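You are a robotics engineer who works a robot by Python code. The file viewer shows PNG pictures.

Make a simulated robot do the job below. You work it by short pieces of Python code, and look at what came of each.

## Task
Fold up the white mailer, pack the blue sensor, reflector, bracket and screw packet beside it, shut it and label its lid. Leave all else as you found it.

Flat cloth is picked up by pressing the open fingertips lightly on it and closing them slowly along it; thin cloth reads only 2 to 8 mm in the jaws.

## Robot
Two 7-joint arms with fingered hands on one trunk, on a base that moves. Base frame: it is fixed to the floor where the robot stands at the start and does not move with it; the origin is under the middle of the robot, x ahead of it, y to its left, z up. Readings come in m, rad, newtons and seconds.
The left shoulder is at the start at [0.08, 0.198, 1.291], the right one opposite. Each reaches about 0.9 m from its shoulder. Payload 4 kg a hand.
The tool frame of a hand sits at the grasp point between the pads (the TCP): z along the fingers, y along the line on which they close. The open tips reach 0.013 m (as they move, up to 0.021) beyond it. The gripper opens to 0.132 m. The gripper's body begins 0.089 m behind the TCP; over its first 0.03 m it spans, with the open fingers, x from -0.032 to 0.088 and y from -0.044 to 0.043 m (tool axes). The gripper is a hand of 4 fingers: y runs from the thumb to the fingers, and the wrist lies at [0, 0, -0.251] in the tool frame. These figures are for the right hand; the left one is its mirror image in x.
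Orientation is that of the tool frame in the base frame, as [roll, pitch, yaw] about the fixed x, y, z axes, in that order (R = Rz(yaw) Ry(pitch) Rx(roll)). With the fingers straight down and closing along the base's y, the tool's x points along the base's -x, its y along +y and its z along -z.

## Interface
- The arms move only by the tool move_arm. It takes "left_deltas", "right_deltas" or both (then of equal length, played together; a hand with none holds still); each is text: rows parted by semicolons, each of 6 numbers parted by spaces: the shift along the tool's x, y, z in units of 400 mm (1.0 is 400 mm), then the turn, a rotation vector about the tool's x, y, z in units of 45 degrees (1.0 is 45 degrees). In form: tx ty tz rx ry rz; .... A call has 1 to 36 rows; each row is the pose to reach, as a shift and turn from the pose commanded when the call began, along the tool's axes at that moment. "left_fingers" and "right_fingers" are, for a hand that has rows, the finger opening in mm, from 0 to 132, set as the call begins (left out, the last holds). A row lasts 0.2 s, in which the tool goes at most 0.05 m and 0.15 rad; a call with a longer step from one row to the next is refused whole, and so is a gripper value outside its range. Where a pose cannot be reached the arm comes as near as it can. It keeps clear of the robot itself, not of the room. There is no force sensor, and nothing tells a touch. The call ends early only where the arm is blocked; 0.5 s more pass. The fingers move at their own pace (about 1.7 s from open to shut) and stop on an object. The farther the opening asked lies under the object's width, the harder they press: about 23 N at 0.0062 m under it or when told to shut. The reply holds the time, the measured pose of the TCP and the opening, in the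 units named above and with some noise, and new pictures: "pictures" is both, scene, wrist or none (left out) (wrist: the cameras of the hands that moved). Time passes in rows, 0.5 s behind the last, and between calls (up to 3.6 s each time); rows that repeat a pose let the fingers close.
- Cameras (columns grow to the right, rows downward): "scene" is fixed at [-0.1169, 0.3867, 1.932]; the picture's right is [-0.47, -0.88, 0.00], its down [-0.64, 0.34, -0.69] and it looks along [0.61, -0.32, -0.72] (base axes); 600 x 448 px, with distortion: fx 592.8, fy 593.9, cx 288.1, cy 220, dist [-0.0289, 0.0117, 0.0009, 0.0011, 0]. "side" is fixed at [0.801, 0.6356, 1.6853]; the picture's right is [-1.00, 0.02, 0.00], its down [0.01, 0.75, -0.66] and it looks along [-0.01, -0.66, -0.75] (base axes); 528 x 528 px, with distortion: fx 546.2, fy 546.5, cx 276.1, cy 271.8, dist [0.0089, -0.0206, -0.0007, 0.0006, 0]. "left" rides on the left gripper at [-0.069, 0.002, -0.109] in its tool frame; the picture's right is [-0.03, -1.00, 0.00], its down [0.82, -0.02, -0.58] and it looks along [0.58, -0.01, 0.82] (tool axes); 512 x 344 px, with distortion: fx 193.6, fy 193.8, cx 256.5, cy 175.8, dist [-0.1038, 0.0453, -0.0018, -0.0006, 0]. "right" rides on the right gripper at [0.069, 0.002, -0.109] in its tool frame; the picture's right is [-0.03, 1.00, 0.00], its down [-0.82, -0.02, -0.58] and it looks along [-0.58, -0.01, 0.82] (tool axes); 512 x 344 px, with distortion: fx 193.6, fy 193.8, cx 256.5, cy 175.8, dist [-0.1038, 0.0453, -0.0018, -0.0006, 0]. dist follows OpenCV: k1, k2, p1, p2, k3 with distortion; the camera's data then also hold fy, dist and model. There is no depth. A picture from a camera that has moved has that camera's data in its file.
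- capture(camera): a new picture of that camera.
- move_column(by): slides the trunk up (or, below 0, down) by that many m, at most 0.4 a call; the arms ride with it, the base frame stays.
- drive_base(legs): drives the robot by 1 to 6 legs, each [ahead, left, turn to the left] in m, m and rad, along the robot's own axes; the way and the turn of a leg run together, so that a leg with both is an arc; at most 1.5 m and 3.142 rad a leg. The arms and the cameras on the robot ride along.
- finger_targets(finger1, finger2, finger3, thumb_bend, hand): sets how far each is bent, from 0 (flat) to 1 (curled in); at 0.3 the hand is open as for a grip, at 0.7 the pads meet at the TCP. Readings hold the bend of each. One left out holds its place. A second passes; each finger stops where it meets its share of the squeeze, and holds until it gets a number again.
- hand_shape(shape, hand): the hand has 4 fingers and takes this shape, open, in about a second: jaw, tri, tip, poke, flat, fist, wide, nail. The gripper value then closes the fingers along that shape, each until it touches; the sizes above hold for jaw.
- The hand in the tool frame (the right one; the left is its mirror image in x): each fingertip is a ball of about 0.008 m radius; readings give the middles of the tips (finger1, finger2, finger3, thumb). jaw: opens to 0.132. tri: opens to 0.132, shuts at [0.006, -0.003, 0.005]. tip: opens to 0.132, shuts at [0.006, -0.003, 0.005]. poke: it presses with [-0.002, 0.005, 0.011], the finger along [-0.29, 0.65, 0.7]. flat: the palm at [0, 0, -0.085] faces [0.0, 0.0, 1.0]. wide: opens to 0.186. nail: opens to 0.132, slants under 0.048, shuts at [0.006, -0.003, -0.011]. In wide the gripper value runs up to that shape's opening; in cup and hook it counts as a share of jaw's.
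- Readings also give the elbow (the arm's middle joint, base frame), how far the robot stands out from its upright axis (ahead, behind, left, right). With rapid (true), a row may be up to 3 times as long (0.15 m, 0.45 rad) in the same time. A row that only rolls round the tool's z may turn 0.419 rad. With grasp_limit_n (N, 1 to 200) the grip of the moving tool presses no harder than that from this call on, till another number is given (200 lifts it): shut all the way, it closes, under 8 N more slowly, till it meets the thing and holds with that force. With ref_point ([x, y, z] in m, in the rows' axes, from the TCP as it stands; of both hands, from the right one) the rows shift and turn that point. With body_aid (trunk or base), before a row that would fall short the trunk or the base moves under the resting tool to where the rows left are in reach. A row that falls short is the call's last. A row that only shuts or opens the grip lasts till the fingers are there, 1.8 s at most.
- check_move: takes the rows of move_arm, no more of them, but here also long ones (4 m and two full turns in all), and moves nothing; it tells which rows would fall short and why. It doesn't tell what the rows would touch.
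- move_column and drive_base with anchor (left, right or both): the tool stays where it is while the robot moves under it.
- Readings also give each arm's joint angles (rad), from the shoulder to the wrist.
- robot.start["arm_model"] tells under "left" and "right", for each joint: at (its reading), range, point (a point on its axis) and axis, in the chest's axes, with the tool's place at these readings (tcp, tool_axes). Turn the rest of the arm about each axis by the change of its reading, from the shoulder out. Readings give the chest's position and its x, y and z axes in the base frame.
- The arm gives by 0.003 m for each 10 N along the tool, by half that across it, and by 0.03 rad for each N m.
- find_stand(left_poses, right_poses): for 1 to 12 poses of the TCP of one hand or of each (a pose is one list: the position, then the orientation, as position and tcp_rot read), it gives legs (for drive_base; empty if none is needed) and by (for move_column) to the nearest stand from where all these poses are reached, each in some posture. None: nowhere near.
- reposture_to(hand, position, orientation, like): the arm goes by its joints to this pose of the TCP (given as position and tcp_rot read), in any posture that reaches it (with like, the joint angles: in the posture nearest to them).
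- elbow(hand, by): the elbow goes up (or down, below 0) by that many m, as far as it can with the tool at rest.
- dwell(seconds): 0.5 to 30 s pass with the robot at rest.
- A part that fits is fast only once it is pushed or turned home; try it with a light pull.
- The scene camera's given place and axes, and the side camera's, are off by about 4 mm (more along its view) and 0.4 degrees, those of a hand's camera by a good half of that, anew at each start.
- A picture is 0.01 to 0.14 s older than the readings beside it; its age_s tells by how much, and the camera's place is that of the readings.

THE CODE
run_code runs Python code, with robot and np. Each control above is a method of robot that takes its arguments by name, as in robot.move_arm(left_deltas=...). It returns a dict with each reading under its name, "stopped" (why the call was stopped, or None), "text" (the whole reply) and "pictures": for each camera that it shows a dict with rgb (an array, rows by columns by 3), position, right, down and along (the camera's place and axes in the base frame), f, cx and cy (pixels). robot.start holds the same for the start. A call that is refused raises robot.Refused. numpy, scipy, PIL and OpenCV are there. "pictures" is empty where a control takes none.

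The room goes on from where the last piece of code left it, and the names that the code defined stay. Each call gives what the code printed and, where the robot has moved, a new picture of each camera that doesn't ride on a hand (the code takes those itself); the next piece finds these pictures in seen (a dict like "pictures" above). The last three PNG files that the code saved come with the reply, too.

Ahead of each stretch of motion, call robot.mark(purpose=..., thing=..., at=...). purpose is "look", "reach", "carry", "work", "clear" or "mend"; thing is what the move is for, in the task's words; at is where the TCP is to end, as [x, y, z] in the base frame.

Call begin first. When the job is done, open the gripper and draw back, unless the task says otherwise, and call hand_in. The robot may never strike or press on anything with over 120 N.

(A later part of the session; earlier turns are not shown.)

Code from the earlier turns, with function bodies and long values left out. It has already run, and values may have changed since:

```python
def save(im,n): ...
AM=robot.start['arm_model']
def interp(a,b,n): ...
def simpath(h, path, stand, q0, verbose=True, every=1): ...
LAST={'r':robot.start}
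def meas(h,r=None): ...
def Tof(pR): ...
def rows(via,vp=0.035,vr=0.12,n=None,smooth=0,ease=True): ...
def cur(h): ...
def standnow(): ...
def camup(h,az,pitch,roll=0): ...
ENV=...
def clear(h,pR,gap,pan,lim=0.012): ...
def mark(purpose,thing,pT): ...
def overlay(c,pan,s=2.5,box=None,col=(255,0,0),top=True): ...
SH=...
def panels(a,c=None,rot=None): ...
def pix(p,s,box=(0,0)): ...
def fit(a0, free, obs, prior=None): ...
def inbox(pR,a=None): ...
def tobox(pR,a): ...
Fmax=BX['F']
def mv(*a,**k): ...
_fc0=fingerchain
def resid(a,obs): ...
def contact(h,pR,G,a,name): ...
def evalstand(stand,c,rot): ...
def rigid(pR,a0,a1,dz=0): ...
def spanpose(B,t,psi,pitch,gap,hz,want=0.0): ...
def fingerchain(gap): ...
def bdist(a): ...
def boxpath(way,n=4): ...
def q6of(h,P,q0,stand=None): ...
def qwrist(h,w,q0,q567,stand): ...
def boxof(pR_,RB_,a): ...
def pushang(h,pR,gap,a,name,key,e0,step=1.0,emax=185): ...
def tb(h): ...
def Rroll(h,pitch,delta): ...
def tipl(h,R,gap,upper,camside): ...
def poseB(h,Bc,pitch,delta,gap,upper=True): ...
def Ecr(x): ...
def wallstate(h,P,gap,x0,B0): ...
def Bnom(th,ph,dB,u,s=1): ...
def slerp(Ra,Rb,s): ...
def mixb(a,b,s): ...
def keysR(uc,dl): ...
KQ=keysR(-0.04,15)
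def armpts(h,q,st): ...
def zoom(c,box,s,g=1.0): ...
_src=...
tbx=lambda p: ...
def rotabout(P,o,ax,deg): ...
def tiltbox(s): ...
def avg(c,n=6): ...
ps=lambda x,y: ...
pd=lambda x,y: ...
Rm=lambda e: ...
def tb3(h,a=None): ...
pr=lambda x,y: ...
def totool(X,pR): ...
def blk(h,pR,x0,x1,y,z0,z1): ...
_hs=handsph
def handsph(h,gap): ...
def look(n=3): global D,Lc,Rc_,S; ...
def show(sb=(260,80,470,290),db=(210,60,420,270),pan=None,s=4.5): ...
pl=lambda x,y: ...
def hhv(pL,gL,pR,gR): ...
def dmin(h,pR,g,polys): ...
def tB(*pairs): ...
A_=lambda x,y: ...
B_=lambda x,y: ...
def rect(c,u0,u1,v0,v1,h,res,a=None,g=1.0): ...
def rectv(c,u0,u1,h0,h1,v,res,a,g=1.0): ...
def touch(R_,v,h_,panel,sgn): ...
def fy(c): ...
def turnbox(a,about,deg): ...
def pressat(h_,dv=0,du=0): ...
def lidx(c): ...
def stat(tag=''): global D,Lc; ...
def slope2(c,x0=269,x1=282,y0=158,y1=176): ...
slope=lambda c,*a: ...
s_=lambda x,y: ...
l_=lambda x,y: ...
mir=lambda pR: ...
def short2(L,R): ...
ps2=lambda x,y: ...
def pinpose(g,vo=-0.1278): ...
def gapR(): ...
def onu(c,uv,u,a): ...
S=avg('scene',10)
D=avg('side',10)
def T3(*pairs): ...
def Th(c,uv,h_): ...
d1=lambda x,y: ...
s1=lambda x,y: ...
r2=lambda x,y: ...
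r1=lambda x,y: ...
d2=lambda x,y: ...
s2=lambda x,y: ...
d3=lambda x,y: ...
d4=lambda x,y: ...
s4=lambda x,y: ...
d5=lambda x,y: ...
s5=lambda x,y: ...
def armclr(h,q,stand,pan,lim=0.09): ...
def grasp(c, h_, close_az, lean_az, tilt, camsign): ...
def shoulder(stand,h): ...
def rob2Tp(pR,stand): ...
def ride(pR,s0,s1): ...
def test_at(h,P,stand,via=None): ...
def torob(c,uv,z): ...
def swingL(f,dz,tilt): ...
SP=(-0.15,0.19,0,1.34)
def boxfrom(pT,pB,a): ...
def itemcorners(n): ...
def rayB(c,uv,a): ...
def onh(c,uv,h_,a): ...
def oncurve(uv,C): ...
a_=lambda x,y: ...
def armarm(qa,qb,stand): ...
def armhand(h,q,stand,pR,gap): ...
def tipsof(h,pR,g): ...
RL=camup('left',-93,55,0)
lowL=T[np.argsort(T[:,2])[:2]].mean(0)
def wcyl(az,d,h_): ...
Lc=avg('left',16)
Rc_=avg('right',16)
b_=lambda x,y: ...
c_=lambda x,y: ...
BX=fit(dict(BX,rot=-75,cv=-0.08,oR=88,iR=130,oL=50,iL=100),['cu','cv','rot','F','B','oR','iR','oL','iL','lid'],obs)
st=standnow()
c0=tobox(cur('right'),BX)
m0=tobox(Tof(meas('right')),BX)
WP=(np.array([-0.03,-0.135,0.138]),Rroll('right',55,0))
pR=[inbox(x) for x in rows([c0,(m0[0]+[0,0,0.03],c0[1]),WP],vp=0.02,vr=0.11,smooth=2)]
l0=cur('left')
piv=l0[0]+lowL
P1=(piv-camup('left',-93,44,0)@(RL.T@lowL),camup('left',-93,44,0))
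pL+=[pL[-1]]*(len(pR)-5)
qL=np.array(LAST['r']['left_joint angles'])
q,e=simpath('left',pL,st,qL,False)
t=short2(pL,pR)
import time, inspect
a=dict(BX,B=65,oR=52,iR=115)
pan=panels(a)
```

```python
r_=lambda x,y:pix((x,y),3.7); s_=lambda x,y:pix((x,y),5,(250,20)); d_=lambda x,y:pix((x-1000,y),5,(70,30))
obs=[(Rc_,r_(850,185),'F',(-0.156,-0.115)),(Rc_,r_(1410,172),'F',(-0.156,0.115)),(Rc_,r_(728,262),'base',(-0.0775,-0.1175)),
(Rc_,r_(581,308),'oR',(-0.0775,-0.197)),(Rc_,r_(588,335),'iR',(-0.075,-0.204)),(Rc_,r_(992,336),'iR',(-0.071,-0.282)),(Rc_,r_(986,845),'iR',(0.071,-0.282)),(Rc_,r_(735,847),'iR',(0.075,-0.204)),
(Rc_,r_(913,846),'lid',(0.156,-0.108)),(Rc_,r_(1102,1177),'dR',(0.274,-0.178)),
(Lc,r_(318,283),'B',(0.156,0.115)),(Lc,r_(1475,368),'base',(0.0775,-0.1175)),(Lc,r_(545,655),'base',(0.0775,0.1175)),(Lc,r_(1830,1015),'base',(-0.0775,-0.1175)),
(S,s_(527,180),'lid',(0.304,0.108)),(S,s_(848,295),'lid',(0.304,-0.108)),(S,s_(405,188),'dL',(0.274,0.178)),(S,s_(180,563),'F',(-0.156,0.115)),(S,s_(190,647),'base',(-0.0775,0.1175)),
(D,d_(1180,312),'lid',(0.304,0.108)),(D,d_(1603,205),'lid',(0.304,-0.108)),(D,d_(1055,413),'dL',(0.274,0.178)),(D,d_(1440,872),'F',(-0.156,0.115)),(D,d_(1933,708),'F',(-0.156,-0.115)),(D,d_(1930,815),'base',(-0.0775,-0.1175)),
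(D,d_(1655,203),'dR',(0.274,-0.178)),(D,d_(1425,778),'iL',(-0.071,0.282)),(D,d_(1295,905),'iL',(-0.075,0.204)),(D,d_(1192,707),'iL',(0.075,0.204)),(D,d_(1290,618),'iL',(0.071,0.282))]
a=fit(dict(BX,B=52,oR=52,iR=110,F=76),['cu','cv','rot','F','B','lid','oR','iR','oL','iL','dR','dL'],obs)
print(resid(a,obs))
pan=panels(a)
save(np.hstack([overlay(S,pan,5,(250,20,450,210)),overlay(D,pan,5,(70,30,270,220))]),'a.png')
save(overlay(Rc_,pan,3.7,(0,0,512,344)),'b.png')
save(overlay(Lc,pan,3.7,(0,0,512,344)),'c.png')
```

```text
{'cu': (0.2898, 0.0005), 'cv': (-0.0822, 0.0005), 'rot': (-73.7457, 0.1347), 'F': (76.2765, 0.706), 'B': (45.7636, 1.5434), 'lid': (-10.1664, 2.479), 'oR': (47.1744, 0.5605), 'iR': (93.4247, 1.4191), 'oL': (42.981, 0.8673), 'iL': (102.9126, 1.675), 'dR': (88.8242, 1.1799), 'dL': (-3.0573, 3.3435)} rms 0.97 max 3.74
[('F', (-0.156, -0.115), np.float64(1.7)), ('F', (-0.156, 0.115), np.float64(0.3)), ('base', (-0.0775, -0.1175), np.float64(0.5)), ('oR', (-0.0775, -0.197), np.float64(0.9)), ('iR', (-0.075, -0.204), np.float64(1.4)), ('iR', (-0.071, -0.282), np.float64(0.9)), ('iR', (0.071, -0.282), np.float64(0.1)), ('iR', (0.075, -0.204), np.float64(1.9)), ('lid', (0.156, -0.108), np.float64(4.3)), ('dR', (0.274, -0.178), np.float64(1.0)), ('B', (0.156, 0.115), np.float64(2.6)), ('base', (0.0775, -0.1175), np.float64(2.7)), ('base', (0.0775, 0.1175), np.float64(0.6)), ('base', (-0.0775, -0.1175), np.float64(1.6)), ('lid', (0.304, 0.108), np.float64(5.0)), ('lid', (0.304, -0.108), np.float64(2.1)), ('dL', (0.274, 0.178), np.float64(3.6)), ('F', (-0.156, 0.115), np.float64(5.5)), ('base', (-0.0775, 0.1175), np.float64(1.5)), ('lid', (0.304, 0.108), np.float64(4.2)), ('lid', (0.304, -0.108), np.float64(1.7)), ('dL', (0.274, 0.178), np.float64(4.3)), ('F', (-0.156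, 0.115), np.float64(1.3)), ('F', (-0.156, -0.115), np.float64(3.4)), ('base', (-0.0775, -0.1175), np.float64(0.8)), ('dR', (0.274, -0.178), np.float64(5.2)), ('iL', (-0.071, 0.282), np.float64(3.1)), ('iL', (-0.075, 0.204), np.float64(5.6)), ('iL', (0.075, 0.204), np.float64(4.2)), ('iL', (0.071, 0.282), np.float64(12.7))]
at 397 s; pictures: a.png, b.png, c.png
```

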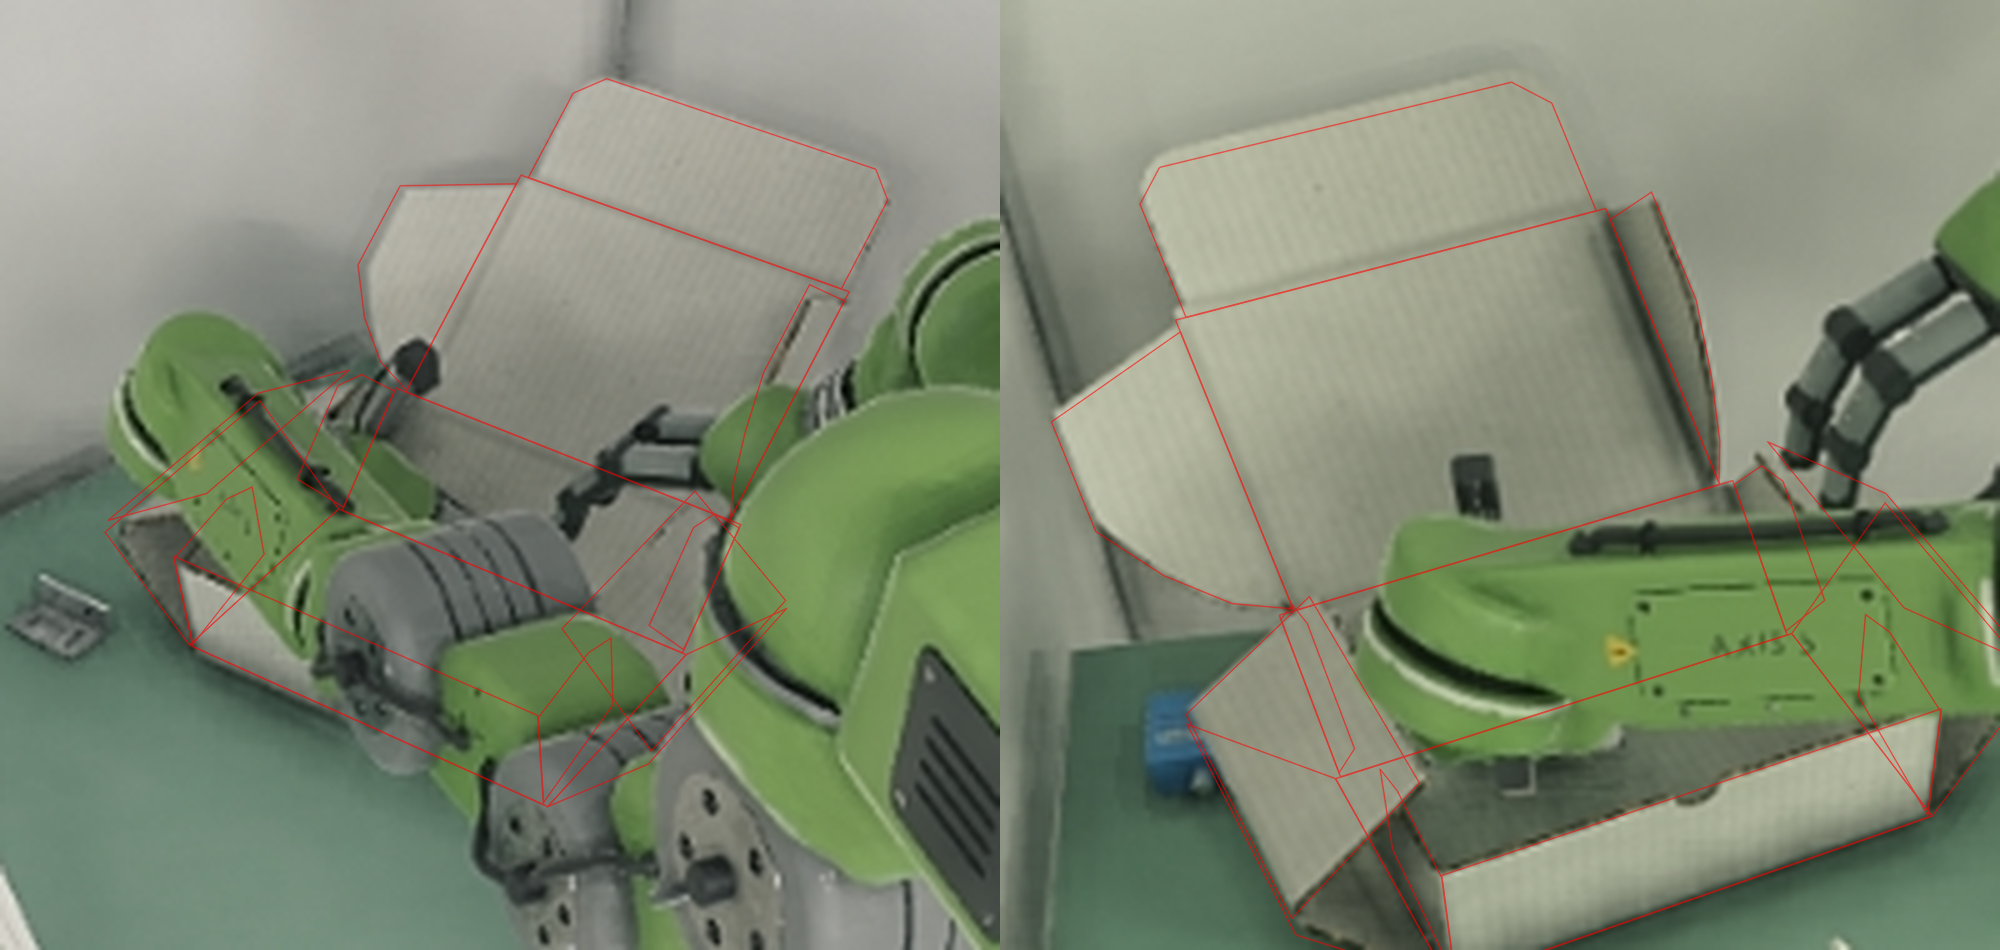

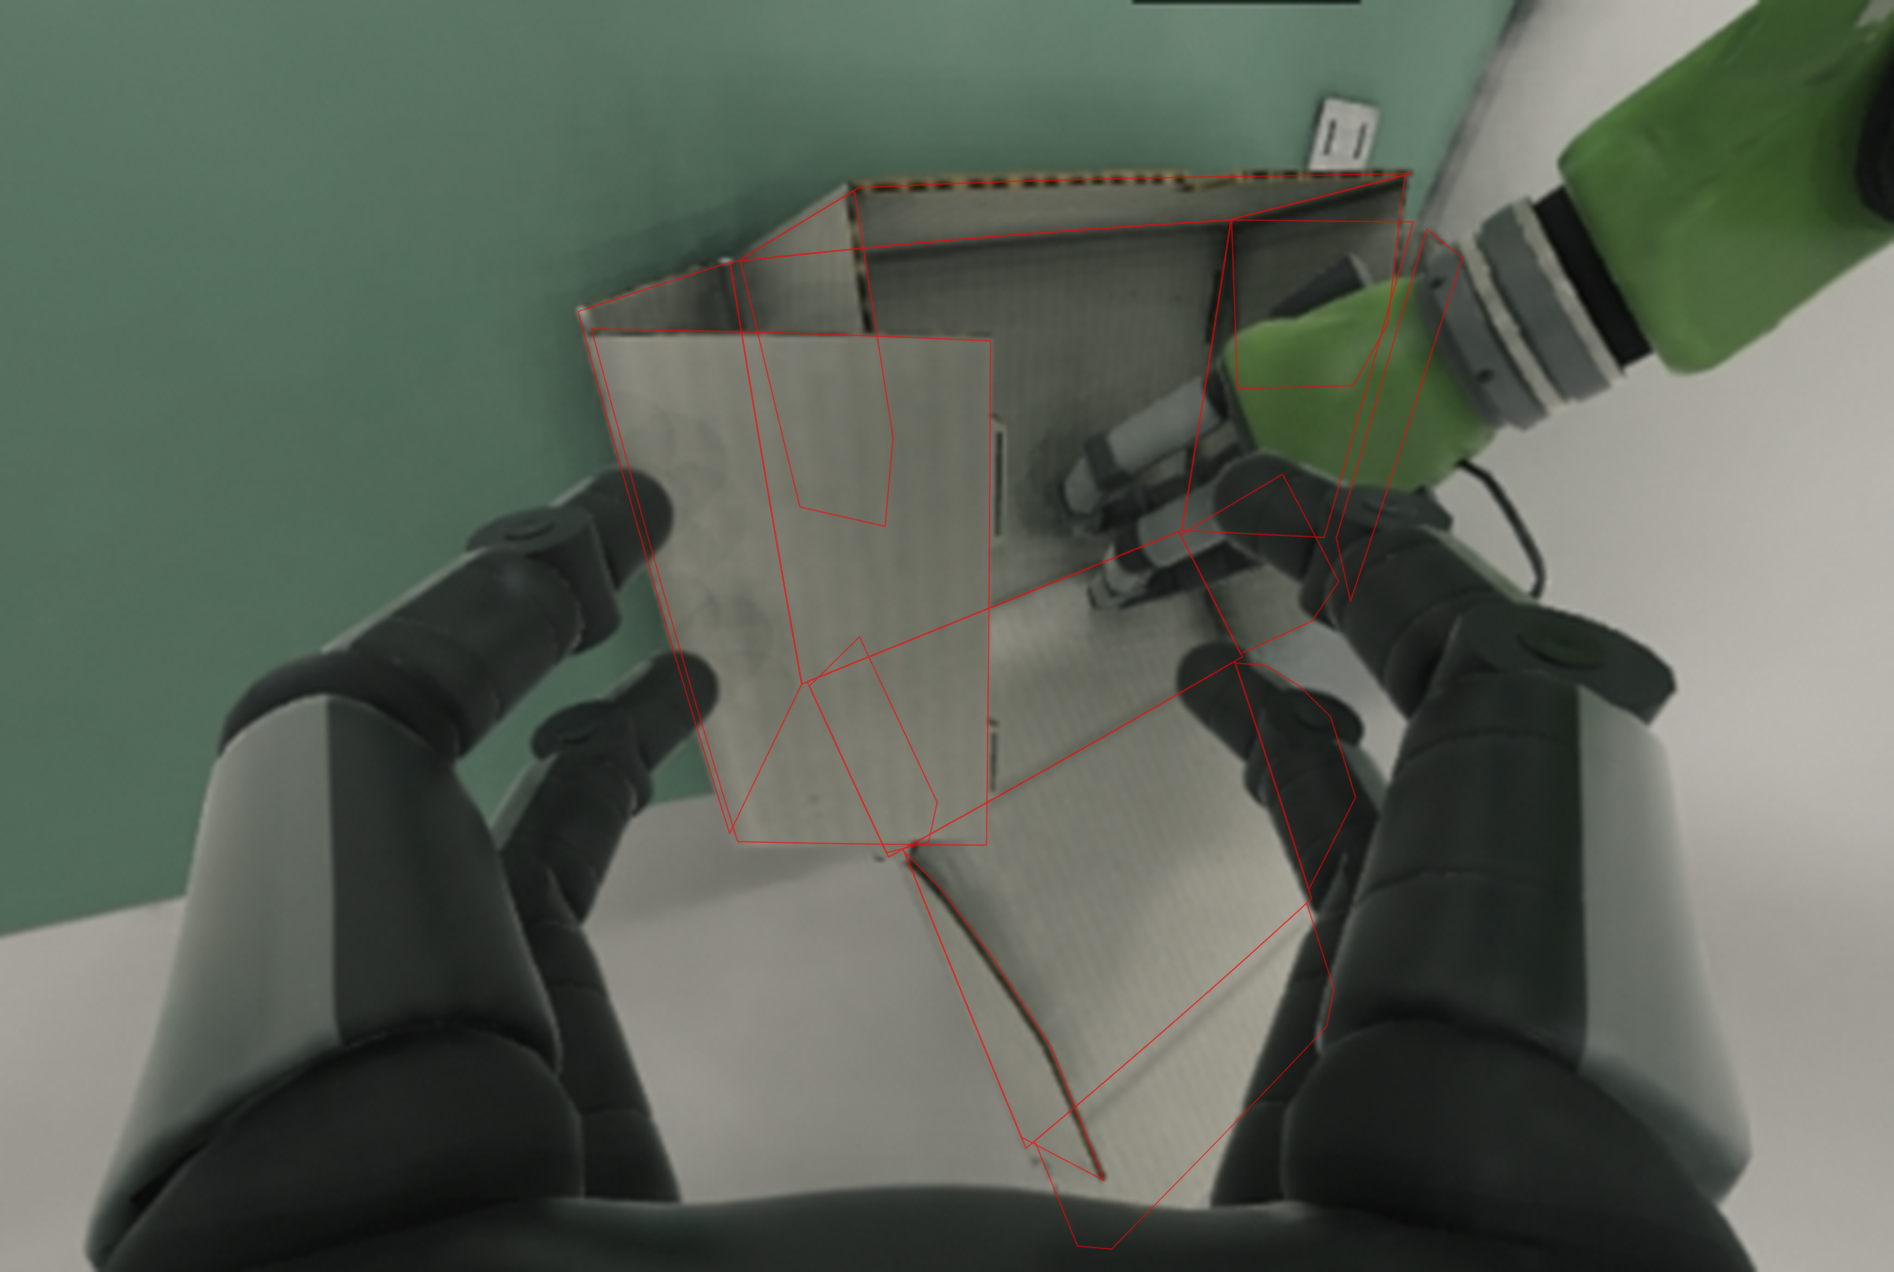

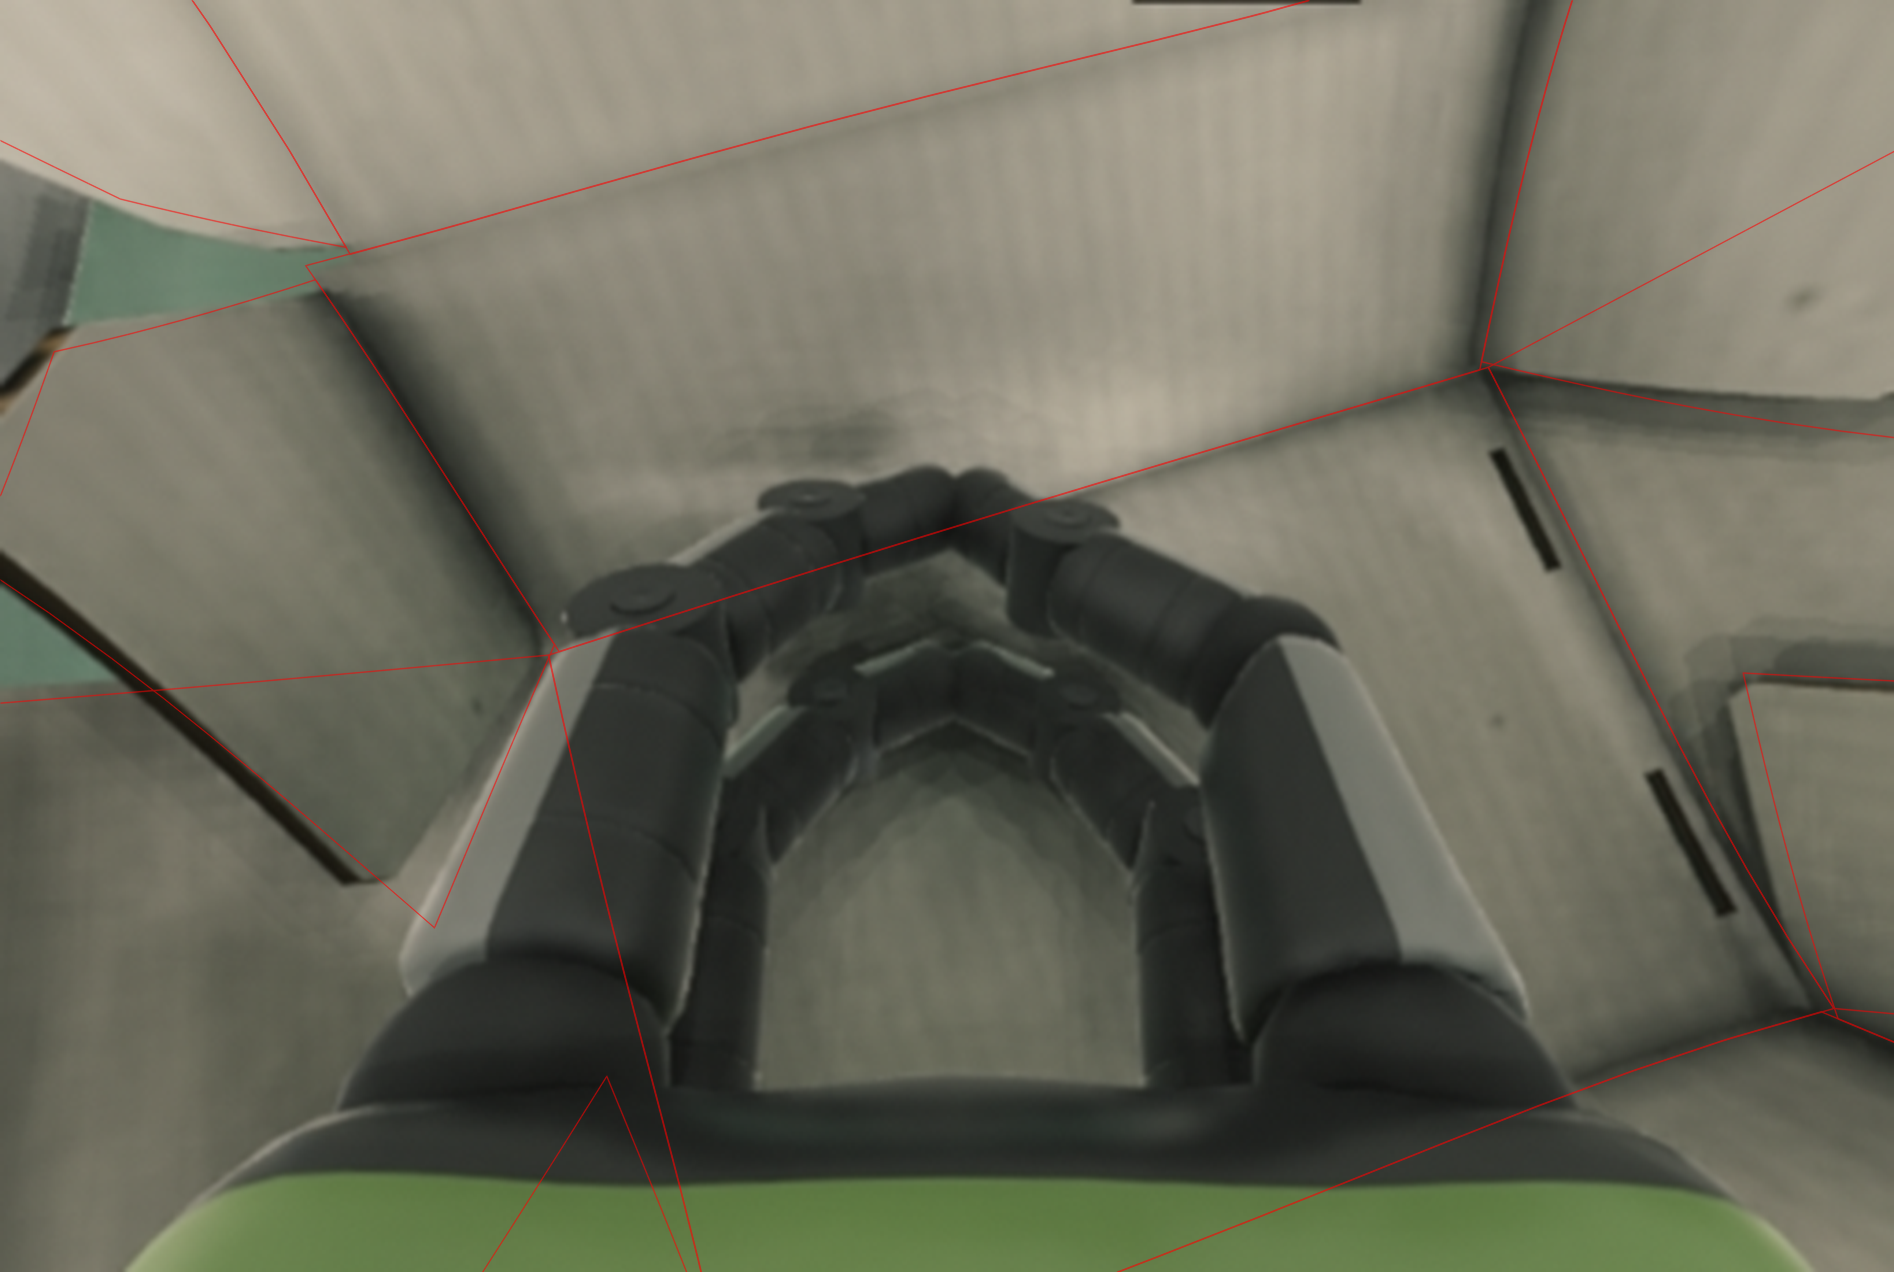

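```python
BX=dict(a)
import types
names=[k for k,v in globals().items() if not k.startswith('__') and not isinstance(v,types.ModuleType)]
print(len(names)); print([k for k in names if not callable(globals()[k])])
print([k for k in names if callable(globals()[k])])
def pp(x): return np.round(x[0],4).tolist(),'x',np.round(x[1][:,0],2).tolist(),'y',np.round(x[1][:,1],2).tolist(),'z',np.round(x[1][:,2],2).tolist()
for k in ['HOLD','PINL','PINR','PRESSL','PRESSR']:
    try: print(k,pp(globals()[k]))
    except Exception as e: print(k,globals()[k])
import os; print(os.getcwd(),os.listdir('.'))
```

```text
739
['robot', 'seen', 'P', 'k', 'v', 'r', 'S0', 'D0', 'R0', 'pts', 'a', 'b', 'yaw', 'bu', 'bv', 'C0', 'L0', 'TR', 'TL', 'BL_', 'ex', 'ey', 'ww', 'BOARD', 'st', 'T', 'feat', 'obs', 'cn', 'c', 'p', 'cr', 'tobs', 'uv', 'names', 'res', 'x0', 'sol', 'x', 'PT', 'CAL', 'S1', 'D1', 'R1', 'd', 'bw', 'nm', 'X', 'AM', 'TB', 'HW', 'TH', 'stand', 'Rb', 'ob', 'R', 'g', 'pre', 'path', 'LAST', 'CMD', 'CLOSED', 'RLh', 'preR', 'q', '_', 'hold', 'rng', 's', 'qpre', 'Rr', 'xp', 'AMP', 'HS', 'HV', 'HH', 'ROLL', 'ENV', 'PART', 'diag', 't', 't0', 'sv', 'cz', 'rot', 'sols', 'prr', 'cu', 'cv_', 'pn', 'Pts', 's0', 'ready_rob', 'ready', 'qr', 'q0', 'pR', 'pos', 'az', 'rd', 'z', 'line', 'y', 'R_', 'qm', 'pth', 'rw', 'mid', 'rwR', 'ok', 'lg', 'Lc', 'Rc1', 'Sx', 'TLb', 'TRb', 'BLb', 'pRr', 'apR', 'apL', 'n', 'DZ', 'arc', 'cR', 'cL', 'cD', 'tgt', 'cS', 'SH', 'su', 'ZM', 'SL', 'bD', 'BX', 'Lb', 'tgtB', 'Lt', 'Rt', 'pR_', 'pL_', 'RL2', 'hold2', 'gl', 'meas_T', 'Fmax', 'tg', 'b4', 'Dn', 'foot', 'BS', 'ROLLB', 'park', 'wayR', 'downR', 'gL', 'wayL', 'tw', 'sN', 'aboveL', 'parkN', 'BX0', 'qL', 'u0', 'tilt', 'tv', 'hb', 'tm', 'hbp', 'Lp', 'BT', 'Fb', 'cs', 'cd', 'cl', 'ST', 'qR', 'pL', 'tab', 'B', 'psi', 'pit',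 'rol', 'a0', 'p0', 'bvx', 'pS', 'via', 'P1', 'i', 'b0', 'b1', 'a1', 'pA', 'P2', 'P3', 'pb', 'ba', 'bb', 'NB', 'obs2', 'BOARD0', 'obs3', 'pc', 'P4', 'PL', 'P5', 'roll', 'P6a', 'P6b', 'gs', 'P7', 'P8', 'cr0', 'RV', 'E', 'c0', 'bu_', 'top', 'P9', 'P10', 'ax', 'ay', 'PR', 'P11', 'G', 'F', 'Fr', 'loc', 'P12', 'a2', 'pitch', 'lean', 'hz', 'EE', 'P13', 'P14', 'bv_', 'P15', 'KL', 'KR', 'A1', 'fs_', 'As', 'dz', 'Rh', 'P16', 'bd', 'gk', 'P17', 'P18', 'pm', 'Rm_', 'bp', 'sel', 'Q', 'P19', 'P20', 'L1', 'mR', 'way', 'BF', 'qs0', 'qf0', 'qr0', 'cv', 'wr', 'pL0', 'mL', 'up1', 'q1_', 'PRE', 'qe', 'qs', 'JP', 'RB', 'RBc', 'viaR', 'pLs', 'Rs', 'B0', 'eF', 'eB', 'seq', 'cF', 'cB', 'pan', 'S_0', 'S_1', 'S_2', 'S_3', 'La', 'Ra', 'keys', 'Bc', 'pi', 'de', 'info', 'A', 'PRo', 'BO', 'FK0', 'Rf', 'qf', 'BI', 'KP', 'p1', 'p2', 'sh', 'Bs', 'bc', 'Fm', 'cRb', 'piv', 'PRl', 'PE', 'PD', 'R2', 'L2', 'im', 'LB', 'BQ', 'KQ', 'F0', 'viaB', 'P_', 'viaR2', 'pr2', 'K0', 'pa', 'LH', 'Kr', 'P0', '_src', 'A2', 'm', 'PU', 'Lc_', 'Ld', 'PA', 'PB', 'sa', 'sb', 'ed', 'axu', 'Rsp', 'SP0', 'cb', 'ss', 'SP', 'pe', 'pf', 'full', 'uu', 'Rp', 'qa', 'qb', 'BN', 'pis', 'K2', 'Q1', 'Q2', 'Q3', 'Q4', 'Q5', 'Z', 'Q6', 'Q7', 'S', 'D', 'Rc_', 'pp', 'w', 'L1_', 'BXold', 'Pq', 'Lm', 'Lc0', 'vb', 'ub', 'f1', 'R1_', 'R2_', 'Rmm', 'Bk', 'o', 'Lq', 'Rq', 'uc', 'tl', 'lo', 'q_', 'ubx', 'lp', 'tp', 'Mb', 'dl', 'off', 'Rpp', 'aa', 'Rc0', 'lowm', 'offb', 'Rn', 'Pa', 'Pb', 'Pc', 'Lc_before', 'Rc_before', 'RL', 'Rn_', 'w2', 'sp', 'Lq2', 'cc', 'Rc_pre', 'Lc_pre', 'Lroll', 'Rc_p2', 'Lc_p2', 'p1_', 'p2_', 'im2', 'aB', 'Lup', 'Lback', 'tpc', 'BXflat', 'L2_', 'Rcur', 'raw', 'u', 'aS', 'others', 'part', 'D_pre', 'S_pre', 'RBp', 'uB', 'pB', 'step', 'deg', 'y0', 'sc', 'RFp', 'uF', 'pF', 'ims', 'Rc_p', 'Lpre', 'Lpin', 'B2', 'obsL', 'B3', 'PINL',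 'PRESSR', 'PINR', 'PRESSL', 'r0', 'RF', 'viaK', 'pK', 'Lh', 'q2', 'l0', 'gr', 'RcA', 'RK', 'Rmid', 'BXL', 'pU', 'pl_', 'obs4', 'km', 'ks', 'h_', 'o_', 'R10', 'rate', 'first', 'gt', 'g2', 'Rpin', 'org', 'IT', 'DP', 'BP', 'panP', 'args', 'S1_', 'shL', 'Rpark', 'Lpark', 'viaL', 'qLp', 'PR0', 'PR1', 'PR2', 'cu_', 'x_', 'y_', 'th_', 'keys_', 'az0', 'az1', 'v_', 'HOLD', 'HOLDC', 's_old', 'c_old', 'PTS', 'Rv', 'PP', 'cur_', 'hin', 'RcP', 'Rposes', 'v0', 'low', 'lowL', 'qc', 'qb2', 'J', 'bad', 'm0', 'WP']
['up', 'cap', 'Rot', 'K', 'Rc', 'ray', 'proj', 'onz', 'tri', 'avg', 'fb', 'fc', 'plane_view', 'save', 'fa', 'hh', 'Rm', 'tips', 'marks', 'least_squares', 'pv2uv', 'near', 'adj', 'tob', 'fr', 'fk', 'Tw', 'Rz', 'Ry', 'Rx', 'unit', 'ZX', 'ZY', 'ik', 'interp', 'simpath', 'frontgrip', 'boxpose', 'Slerp', 'meas', 'W', 'Tof', 'ang', 'dense', 'rows', 'txt', 'cur', 'report', 'mv', 'chk', 'sync', 'standnow', 'dirv', 'camup', 'pushpose', 'fpush', 'rob2T', 'T2rob', 'margin', 'ikall', 'backgrip', 'pr', 'intool', 'rodr', 'logR', 'fingerchain', 'handsph', 'hand', 'panels', 'dpoly', 'clear', 'score', 'cam', 'turnpose', 'touch', 'repost', 'mark', 'legto', 'drive', 'jdev', 'pt', 'fs', 'relpath', 'CubicSpline', 'jpath', 'c_', 'overlay', 'tipsT', 'up_', 'frames', 'rect', 'pix', 'fit', 'inbox', 'fp2', 'tobox', 'fp3', 'wallgrip', 'turn', 'bpush', 'touchm', 'Stop', '_mv', 's2', 'fixcmd', 'drop', 'holdB', 'r_', 'pad', 'f', '_fc0', 'wf', 'tipof', 'scoop', 'earmin', 'wallang', 'wcoord', 'resid', 'wpose', 'pl', 'earang', 'earpath', 'Lpose', 'short', 'Lplan', 'A_', 'B_', 'eartouch', 'contact', 'Lside', 'evalstand', 'rigid', 's_', 'spanpose', 'ps', 'bdist', 'boxpath', 'q6of', 'qwrist', 'boxof', 'pushang', 'tb', 'minimize', 'Rroll', 'tipl', 'poseB', 'Ecr', 'wallstate', 'Bnom', 'slerp', 'mixb', 'keysR', 'armpts',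 'zoom', 'tbx', 'rotabout', 'tiltbox', 'pd', 'tb3', 'totool', 'blk', '_hs', 'look', 'show', 'hhv', 'dmin', 'd1', 'd2', 'pressat', 'tB', 'rectv', 'lidx', 'fy', 'turnbox', 'slope', 'stat', 'slope2', 'd_', 'l_', 'mir', 'short2', 'ps2', 'pinpose', 'gapR', 'onu', 'T3', 'Th', 's1', 'r2', 'r1', 'd3', 'd4', 's4', 'd5', 's5', 'armclr', 'grasp', 'shoulder', 'rob2Tp', 'ride', 'a_', 'test_at', 'torob', 'swingL', 'boxfrom', 'itemcorners', 'b_', 'rayB', 'onh', 'oncurve', 'armarm', 'armhand', 'tipsof', 'wcyl']
HOLD ([-0.0231, -0.1148, 0.0364], 'x', [-0.97, 0.0, -0.24], 'y', [0.0, 1.0, -0.0], 'z', [0.24, -0.0, -0.97])
PINL ([-0.0255, 0.1117, 0.0359], 'x', [0.97, 0.05, 0.24], 'y', [0.04, -1.0, 0.03], 'z', [0.24, -0.02, -0.97])
PINR ([-0.0255, -0.1117, 0.0359], 'x', [-0.97, 0.05, -0.24], 'y', [0.04, 1.0, 0.03], 'z', [0.24, 0.02, -0.97])
PRESSL ([0.0355, -0.1098, 0.0964], 'x', [0.99, 0.1, -0.0], 'y', [0.07, -0.7, 0.71], 'z', [0.07, -0.7, -0.71])
PRESSR ([0.0355, 0.1098, 0.0964], 'x', [-0.99, 0.1, 0.0], 'y', [0.07, 0.7, 0.71], 'z', [0.07, 0.7, -0.71])
/workdir/runs/start0 ['now.json', '.link', '.new', 'a.png', '.mark', 'c.png', '.shown', 'd.png', 'printed.txt', 'pics', 'b.png']
at 397 s; pictures: none, as the robot has not moved
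```

```python
for k in names:
    v=globals().get(k)
    if isinstance(v,dict) and 'cu' in v:
        print(k,{a_:round(float(b_),3 if a_ in('cu','cv','dz') else 0) for a_,b_ in v.items()})
def pp(x): return np.round(x[0],4).tolist(),'x',np.round(x[1][:,0],2).tolist(),'y',np.round(x[1][:,1],2).tolist(),'z',np.round(x[1][:,2],2).tolist()
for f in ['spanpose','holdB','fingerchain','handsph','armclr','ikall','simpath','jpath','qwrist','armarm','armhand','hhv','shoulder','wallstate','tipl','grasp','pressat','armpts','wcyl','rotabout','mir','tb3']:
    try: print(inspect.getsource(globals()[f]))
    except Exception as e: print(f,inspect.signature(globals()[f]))
for k in ['SP','SP0','HOLDC']:
    try: print(k,pp(globals()[k]))
    except Exception as e: print(k,type(globals()[k]))
for i,k in enumerate(KQ): print(i,pp(k))
```

```text
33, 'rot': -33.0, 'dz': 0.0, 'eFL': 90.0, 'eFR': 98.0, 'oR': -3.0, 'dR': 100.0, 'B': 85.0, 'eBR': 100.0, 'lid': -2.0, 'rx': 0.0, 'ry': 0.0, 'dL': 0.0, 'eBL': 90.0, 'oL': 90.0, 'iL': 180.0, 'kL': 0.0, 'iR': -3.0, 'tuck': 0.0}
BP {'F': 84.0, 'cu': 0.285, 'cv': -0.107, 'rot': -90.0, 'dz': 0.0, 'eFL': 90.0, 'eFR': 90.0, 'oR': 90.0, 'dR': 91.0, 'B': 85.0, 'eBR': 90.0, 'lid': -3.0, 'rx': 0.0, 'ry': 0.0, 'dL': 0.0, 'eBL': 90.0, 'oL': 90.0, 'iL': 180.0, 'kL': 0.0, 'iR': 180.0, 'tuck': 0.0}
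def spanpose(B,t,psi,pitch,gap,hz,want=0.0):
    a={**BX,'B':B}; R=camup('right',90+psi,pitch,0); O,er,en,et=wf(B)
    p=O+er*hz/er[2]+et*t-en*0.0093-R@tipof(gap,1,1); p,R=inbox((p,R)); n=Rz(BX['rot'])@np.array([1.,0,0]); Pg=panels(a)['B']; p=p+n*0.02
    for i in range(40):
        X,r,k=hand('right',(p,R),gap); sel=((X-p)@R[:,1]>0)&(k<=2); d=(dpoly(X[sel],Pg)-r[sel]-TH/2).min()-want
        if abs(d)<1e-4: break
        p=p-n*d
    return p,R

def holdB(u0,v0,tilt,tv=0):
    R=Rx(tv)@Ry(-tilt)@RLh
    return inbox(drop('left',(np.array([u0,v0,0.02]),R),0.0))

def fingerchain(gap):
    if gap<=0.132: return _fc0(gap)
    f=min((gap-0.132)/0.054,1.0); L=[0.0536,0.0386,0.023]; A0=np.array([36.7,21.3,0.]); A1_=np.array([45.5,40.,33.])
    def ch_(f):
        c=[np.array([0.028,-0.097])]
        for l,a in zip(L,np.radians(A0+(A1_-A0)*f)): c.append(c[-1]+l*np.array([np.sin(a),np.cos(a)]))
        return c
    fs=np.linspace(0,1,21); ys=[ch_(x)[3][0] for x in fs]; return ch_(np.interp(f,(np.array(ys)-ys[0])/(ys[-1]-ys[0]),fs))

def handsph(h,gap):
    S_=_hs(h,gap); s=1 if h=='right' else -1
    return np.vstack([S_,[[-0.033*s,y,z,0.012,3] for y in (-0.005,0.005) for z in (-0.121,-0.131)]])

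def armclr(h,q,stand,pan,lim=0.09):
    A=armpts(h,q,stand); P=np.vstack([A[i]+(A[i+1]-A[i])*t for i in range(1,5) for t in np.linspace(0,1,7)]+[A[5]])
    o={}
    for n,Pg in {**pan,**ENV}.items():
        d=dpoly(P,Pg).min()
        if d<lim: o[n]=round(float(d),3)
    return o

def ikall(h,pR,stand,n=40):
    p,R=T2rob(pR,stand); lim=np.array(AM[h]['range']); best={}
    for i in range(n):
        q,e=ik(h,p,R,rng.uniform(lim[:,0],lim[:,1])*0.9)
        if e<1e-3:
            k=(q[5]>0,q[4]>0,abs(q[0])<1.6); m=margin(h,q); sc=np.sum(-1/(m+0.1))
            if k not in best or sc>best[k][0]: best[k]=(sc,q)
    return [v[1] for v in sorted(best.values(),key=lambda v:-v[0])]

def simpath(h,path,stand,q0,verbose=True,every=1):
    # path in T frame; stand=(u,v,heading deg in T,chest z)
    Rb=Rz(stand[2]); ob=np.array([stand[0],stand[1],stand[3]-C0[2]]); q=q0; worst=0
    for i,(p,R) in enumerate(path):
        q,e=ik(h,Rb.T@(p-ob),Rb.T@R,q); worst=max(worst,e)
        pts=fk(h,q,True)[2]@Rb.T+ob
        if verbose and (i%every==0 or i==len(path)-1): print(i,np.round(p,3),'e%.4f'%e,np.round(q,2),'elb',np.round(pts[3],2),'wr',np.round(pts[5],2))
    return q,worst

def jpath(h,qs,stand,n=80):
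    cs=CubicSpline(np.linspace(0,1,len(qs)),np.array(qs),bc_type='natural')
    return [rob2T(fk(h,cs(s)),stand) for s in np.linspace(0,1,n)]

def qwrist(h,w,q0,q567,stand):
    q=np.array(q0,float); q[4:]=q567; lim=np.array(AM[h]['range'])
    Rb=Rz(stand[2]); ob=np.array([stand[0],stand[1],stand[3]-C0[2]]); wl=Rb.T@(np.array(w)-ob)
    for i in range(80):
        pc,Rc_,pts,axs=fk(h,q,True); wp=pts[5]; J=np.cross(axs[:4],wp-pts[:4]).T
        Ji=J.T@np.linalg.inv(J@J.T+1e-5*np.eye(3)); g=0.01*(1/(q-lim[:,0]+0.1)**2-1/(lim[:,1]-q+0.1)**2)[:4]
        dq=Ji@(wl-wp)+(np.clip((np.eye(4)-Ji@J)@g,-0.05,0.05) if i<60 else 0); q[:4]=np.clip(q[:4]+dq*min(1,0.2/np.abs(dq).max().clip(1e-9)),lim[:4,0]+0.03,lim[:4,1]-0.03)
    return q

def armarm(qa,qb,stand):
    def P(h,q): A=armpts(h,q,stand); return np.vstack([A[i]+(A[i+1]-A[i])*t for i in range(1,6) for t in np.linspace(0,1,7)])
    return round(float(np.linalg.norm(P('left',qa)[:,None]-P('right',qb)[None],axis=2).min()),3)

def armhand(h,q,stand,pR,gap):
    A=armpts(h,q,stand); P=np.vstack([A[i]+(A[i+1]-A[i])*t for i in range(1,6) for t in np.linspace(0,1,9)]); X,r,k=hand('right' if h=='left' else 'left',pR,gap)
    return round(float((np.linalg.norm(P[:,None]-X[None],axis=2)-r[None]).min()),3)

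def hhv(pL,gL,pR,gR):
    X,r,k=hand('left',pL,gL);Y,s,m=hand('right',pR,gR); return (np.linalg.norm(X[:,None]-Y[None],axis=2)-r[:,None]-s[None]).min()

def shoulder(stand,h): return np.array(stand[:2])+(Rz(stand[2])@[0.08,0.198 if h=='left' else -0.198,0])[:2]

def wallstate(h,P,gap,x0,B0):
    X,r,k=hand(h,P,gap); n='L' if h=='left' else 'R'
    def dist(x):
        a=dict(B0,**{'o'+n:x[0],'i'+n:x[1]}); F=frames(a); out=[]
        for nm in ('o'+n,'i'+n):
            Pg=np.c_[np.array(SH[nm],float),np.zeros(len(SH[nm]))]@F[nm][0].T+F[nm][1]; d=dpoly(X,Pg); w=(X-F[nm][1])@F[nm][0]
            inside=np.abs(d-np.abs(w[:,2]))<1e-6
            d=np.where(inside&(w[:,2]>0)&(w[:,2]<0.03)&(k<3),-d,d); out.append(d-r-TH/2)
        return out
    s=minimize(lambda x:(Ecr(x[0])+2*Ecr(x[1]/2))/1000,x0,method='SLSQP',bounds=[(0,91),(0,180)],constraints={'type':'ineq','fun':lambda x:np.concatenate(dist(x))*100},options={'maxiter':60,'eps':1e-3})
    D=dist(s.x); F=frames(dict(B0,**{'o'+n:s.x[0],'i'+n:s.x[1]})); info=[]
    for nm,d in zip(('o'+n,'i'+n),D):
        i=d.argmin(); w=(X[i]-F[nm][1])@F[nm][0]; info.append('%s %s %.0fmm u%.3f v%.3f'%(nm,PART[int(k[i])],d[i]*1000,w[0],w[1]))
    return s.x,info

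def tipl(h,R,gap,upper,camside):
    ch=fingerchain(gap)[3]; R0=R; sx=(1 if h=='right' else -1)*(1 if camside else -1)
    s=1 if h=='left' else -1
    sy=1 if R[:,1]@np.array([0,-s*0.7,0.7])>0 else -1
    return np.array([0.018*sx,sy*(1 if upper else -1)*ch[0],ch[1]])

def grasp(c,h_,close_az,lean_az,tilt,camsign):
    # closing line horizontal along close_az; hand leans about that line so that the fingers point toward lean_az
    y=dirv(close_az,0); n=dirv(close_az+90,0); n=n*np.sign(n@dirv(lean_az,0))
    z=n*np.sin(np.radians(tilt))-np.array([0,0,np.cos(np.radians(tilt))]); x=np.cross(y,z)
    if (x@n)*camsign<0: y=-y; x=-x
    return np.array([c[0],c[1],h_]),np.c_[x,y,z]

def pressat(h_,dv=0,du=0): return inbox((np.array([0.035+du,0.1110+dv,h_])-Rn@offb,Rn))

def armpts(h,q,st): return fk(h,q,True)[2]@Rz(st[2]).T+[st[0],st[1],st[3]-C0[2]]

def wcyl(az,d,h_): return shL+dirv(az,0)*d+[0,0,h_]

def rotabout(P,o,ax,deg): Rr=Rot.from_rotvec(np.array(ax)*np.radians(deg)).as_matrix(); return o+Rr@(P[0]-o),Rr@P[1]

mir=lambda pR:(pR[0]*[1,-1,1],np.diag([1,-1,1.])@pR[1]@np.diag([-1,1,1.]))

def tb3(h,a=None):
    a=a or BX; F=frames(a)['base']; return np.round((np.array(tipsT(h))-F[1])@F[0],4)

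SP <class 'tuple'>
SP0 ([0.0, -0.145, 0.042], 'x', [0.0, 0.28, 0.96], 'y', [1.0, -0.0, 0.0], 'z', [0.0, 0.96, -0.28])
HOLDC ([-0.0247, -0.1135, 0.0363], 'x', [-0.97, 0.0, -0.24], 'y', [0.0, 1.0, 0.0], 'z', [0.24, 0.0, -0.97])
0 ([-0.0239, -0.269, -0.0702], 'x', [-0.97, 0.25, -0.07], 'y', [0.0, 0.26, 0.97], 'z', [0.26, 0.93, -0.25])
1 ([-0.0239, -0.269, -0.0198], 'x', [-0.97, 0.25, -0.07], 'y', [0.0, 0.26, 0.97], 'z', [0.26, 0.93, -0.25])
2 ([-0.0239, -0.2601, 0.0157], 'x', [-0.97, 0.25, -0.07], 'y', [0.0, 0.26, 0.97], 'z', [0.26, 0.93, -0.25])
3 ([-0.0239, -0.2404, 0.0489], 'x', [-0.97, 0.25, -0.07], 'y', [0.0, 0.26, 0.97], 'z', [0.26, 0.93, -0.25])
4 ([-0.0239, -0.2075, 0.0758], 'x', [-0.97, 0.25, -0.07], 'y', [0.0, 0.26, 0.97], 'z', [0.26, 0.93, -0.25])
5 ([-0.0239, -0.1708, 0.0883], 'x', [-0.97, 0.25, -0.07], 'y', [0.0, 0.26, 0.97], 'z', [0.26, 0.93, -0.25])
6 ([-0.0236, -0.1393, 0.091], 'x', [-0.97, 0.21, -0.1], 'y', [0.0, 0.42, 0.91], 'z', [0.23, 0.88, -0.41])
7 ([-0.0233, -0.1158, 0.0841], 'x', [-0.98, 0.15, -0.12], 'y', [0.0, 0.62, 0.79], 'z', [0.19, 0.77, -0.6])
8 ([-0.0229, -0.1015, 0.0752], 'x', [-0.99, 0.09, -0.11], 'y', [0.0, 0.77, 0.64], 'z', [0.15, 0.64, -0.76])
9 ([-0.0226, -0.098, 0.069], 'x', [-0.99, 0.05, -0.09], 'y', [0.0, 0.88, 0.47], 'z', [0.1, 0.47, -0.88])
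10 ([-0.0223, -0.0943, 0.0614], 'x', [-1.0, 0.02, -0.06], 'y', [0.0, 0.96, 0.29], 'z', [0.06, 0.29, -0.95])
at 397 s; pictures: none, as the robot has not moved
```

```python
for k in names:
    v=globals().get(k)
    if isinstance(v,dict) and 'cu' in v:
        print(k,' '.join('%s%.0f'%(a_,b_) if a_ not in('cu','cv') else '%s%.3f'%(a_,b_) for a_,b_ in v.items() if a_ not in ('dz','rx','ry','kL')))
print([pp(x) for x in SP] if isinstance(SP[0],tuple) else pp(SP))
print(Fmax)
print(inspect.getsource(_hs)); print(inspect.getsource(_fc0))
print(AM['left']['range'])
print(_src if isinstance(_src,str) else type(_src))
```

```text
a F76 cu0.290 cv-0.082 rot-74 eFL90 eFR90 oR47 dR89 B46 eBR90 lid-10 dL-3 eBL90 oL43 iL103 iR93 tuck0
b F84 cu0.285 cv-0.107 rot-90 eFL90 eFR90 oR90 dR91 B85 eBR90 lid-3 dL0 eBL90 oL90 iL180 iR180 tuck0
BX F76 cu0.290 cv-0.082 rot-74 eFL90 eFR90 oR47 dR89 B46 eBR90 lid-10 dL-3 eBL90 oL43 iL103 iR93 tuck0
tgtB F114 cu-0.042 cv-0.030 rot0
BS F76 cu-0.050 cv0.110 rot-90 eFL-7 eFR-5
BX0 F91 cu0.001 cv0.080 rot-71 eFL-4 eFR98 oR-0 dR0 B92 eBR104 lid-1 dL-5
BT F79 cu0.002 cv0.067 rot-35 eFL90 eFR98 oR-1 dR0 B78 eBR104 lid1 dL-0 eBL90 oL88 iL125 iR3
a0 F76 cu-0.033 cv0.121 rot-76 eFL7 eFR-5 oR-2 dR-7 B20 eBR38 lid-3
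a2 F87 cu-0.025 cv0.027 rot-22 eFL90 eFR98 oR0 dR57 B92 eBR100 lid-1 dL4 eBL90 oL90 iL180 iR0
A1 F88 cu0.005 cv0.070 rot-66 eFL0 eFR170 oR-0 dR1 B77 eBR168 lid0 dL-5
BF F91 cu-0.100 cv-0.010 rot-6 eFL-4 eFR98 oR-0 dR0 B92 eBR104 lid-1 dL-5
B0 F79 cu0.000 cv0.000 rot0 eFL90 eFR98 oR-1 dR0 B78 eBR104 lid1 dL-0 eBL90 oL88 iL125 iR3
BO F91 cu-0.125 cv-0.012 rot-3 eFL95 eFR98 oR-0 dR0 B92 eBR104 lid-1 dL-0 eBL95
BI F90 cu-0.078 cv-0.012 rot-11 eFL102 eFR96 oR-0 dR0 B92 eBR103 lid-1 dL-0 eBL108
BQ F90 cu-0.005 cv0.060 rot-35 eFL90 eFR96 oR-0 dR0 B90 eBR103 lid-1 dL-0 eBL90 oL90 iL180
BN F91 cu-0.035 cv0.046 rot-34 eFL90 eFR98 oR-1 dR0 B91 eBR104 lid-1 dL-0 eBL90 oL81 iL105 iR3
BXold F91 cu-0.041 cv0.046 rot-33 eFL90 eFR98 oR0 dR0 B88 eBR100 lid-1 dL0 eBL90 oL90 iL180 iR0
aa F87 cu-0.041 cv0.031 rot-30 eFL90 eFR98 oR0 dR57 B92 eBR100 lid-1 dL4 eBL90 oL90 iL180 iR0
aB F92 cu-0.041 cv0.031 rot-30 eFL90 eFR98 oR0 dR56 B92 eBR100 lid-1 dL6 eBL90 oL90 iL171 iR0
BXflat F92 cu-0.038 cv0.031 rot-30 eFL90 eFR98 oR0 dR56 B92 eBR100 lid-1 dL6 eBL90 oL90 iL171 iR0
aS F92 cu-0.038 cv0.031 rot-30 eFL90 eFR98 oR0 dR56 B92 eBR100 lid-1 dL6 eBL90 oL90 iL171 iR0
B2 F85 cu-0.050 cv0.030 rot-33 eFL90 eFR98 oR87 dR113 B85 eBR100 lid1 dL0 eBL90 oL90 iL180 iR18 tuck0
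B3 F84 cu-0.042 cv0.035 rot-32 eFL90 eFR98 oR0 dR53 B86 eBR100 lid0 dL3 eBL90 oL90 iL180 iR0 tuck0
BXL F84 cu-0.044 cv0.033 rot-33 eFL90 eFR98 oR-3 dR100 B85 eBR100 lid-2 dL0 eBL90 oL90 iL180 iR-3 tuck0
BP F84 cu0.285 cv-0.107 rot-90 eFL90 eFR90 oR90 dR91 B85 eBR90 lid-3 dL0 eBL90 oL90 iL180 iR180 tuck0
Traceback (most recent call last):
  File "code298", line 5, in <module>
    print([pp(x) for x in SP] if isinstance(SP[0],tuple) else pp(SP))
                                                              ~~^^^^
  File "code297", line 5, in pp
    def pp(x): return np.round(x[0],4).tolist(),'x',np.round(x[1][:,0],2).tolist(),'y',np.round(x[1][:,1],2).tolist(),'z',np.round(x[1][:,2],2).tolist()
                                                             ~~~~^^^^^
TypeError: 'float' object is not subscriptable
at 397 s; pictures: none, as the robot has not moved
```

```python
st=standnow(); print(np.round(st,3))
for k in ['s_old','stand','s0','sN','S1_','ST']:
    try: print(k,np.round(globals()[k],3))
    except Exception as e: print(k,'?')
print({k:np.round(v,3).tolist() for k,v in ENV.items() if k.startswith(('board','wall','foot','room'))}); print(list(ENV))
print(np.round(AM['left']['range'],2).tolist(),np.round(AM['right']['range'],2).tolist())
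print([np.round(c,4).tolist() for c in fingerchain(0.186)],[np.round(c,4).tolist() for c in fingerchain(0.160)])
print([k for k in LAST['r']]); 
qL=np.array(LAST['r']['left_joints']) if 'left_joints' in LAST['r'] else None
```

```text
[ -0.368   0.067 -20.441   1.27 ]
s_old [ -0.609   0.098 -20.327   1.272]
stand [ -0.61    0.097 -20.327   1.291]
s0 [ -0.596   0.437 -10.415   1.289]
sN [-0.608  0.095 -3.195  1.287]
S1_ [ -0.36    0.08  -20.327   1.272]
ST [ -0.607   0.097 -20.327   1.281]
{'board': [[0.029, 0.696, 0.004], [0.094, 0.282, 0.004], [0.244, 0.305, 0.262], [0.177, 0.721, 0.263]], 'wall': [[-1.0, -0.412, -1.0], [0.62, -0.475, -1.0], [0.62, -0.475, 1.0], [-1.0, -0.412, 1.0]]}
['table', 'tfront', 'board', 'wall', 'bwall', 'disp', 'disp0', 'disp1', 'disp2', 'disp3', 'label']
[[-1.87, 1.87], [-1.15, 2.16], [-0.45, 1.66], [0.03, 2.57], [-2.86, 2.86], [-2.86, 2.86], [-3.0, 3.0]] [[-1.87, 1.87], [-1.15, 2.16], [-0.45, 1.66], [0.03, 2.57], [-2.86, 2.86], [-2.86, 2.86], [-3.0, 3.0]]
[[0.028, -0.097], [0.0662, -0.0594], [0.091, -0.0299], [0.1036, -0.0106]] [[0.028, -0.097], [0.0632, -0.0566], [0.0829, -0.0234], [0.0894, -0.0013]]
['stopped', 'text', 'clock', 'left_position', 'left_tcp_rot', 'left_opening', 'left_shape', 'left_bend', 'left_fingertips', 'left_joint angles', 'left_elbow', 'right_position', 'right_tcp_rot', 'right_opening', 'right_shape', 'right_bend', 'right_fingertips', 'right_joint angles', 'right_elbow', "left joints allow a turn about the tool's z of", "right joints allow a turn about the tool's z of", 'trunk travel left (down, up)', 'robot x, y, heading', 'stands out', 'chest position', 'chest axes', 'pictures']
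at 397 s; pictures: none, as the robot has not moved
```

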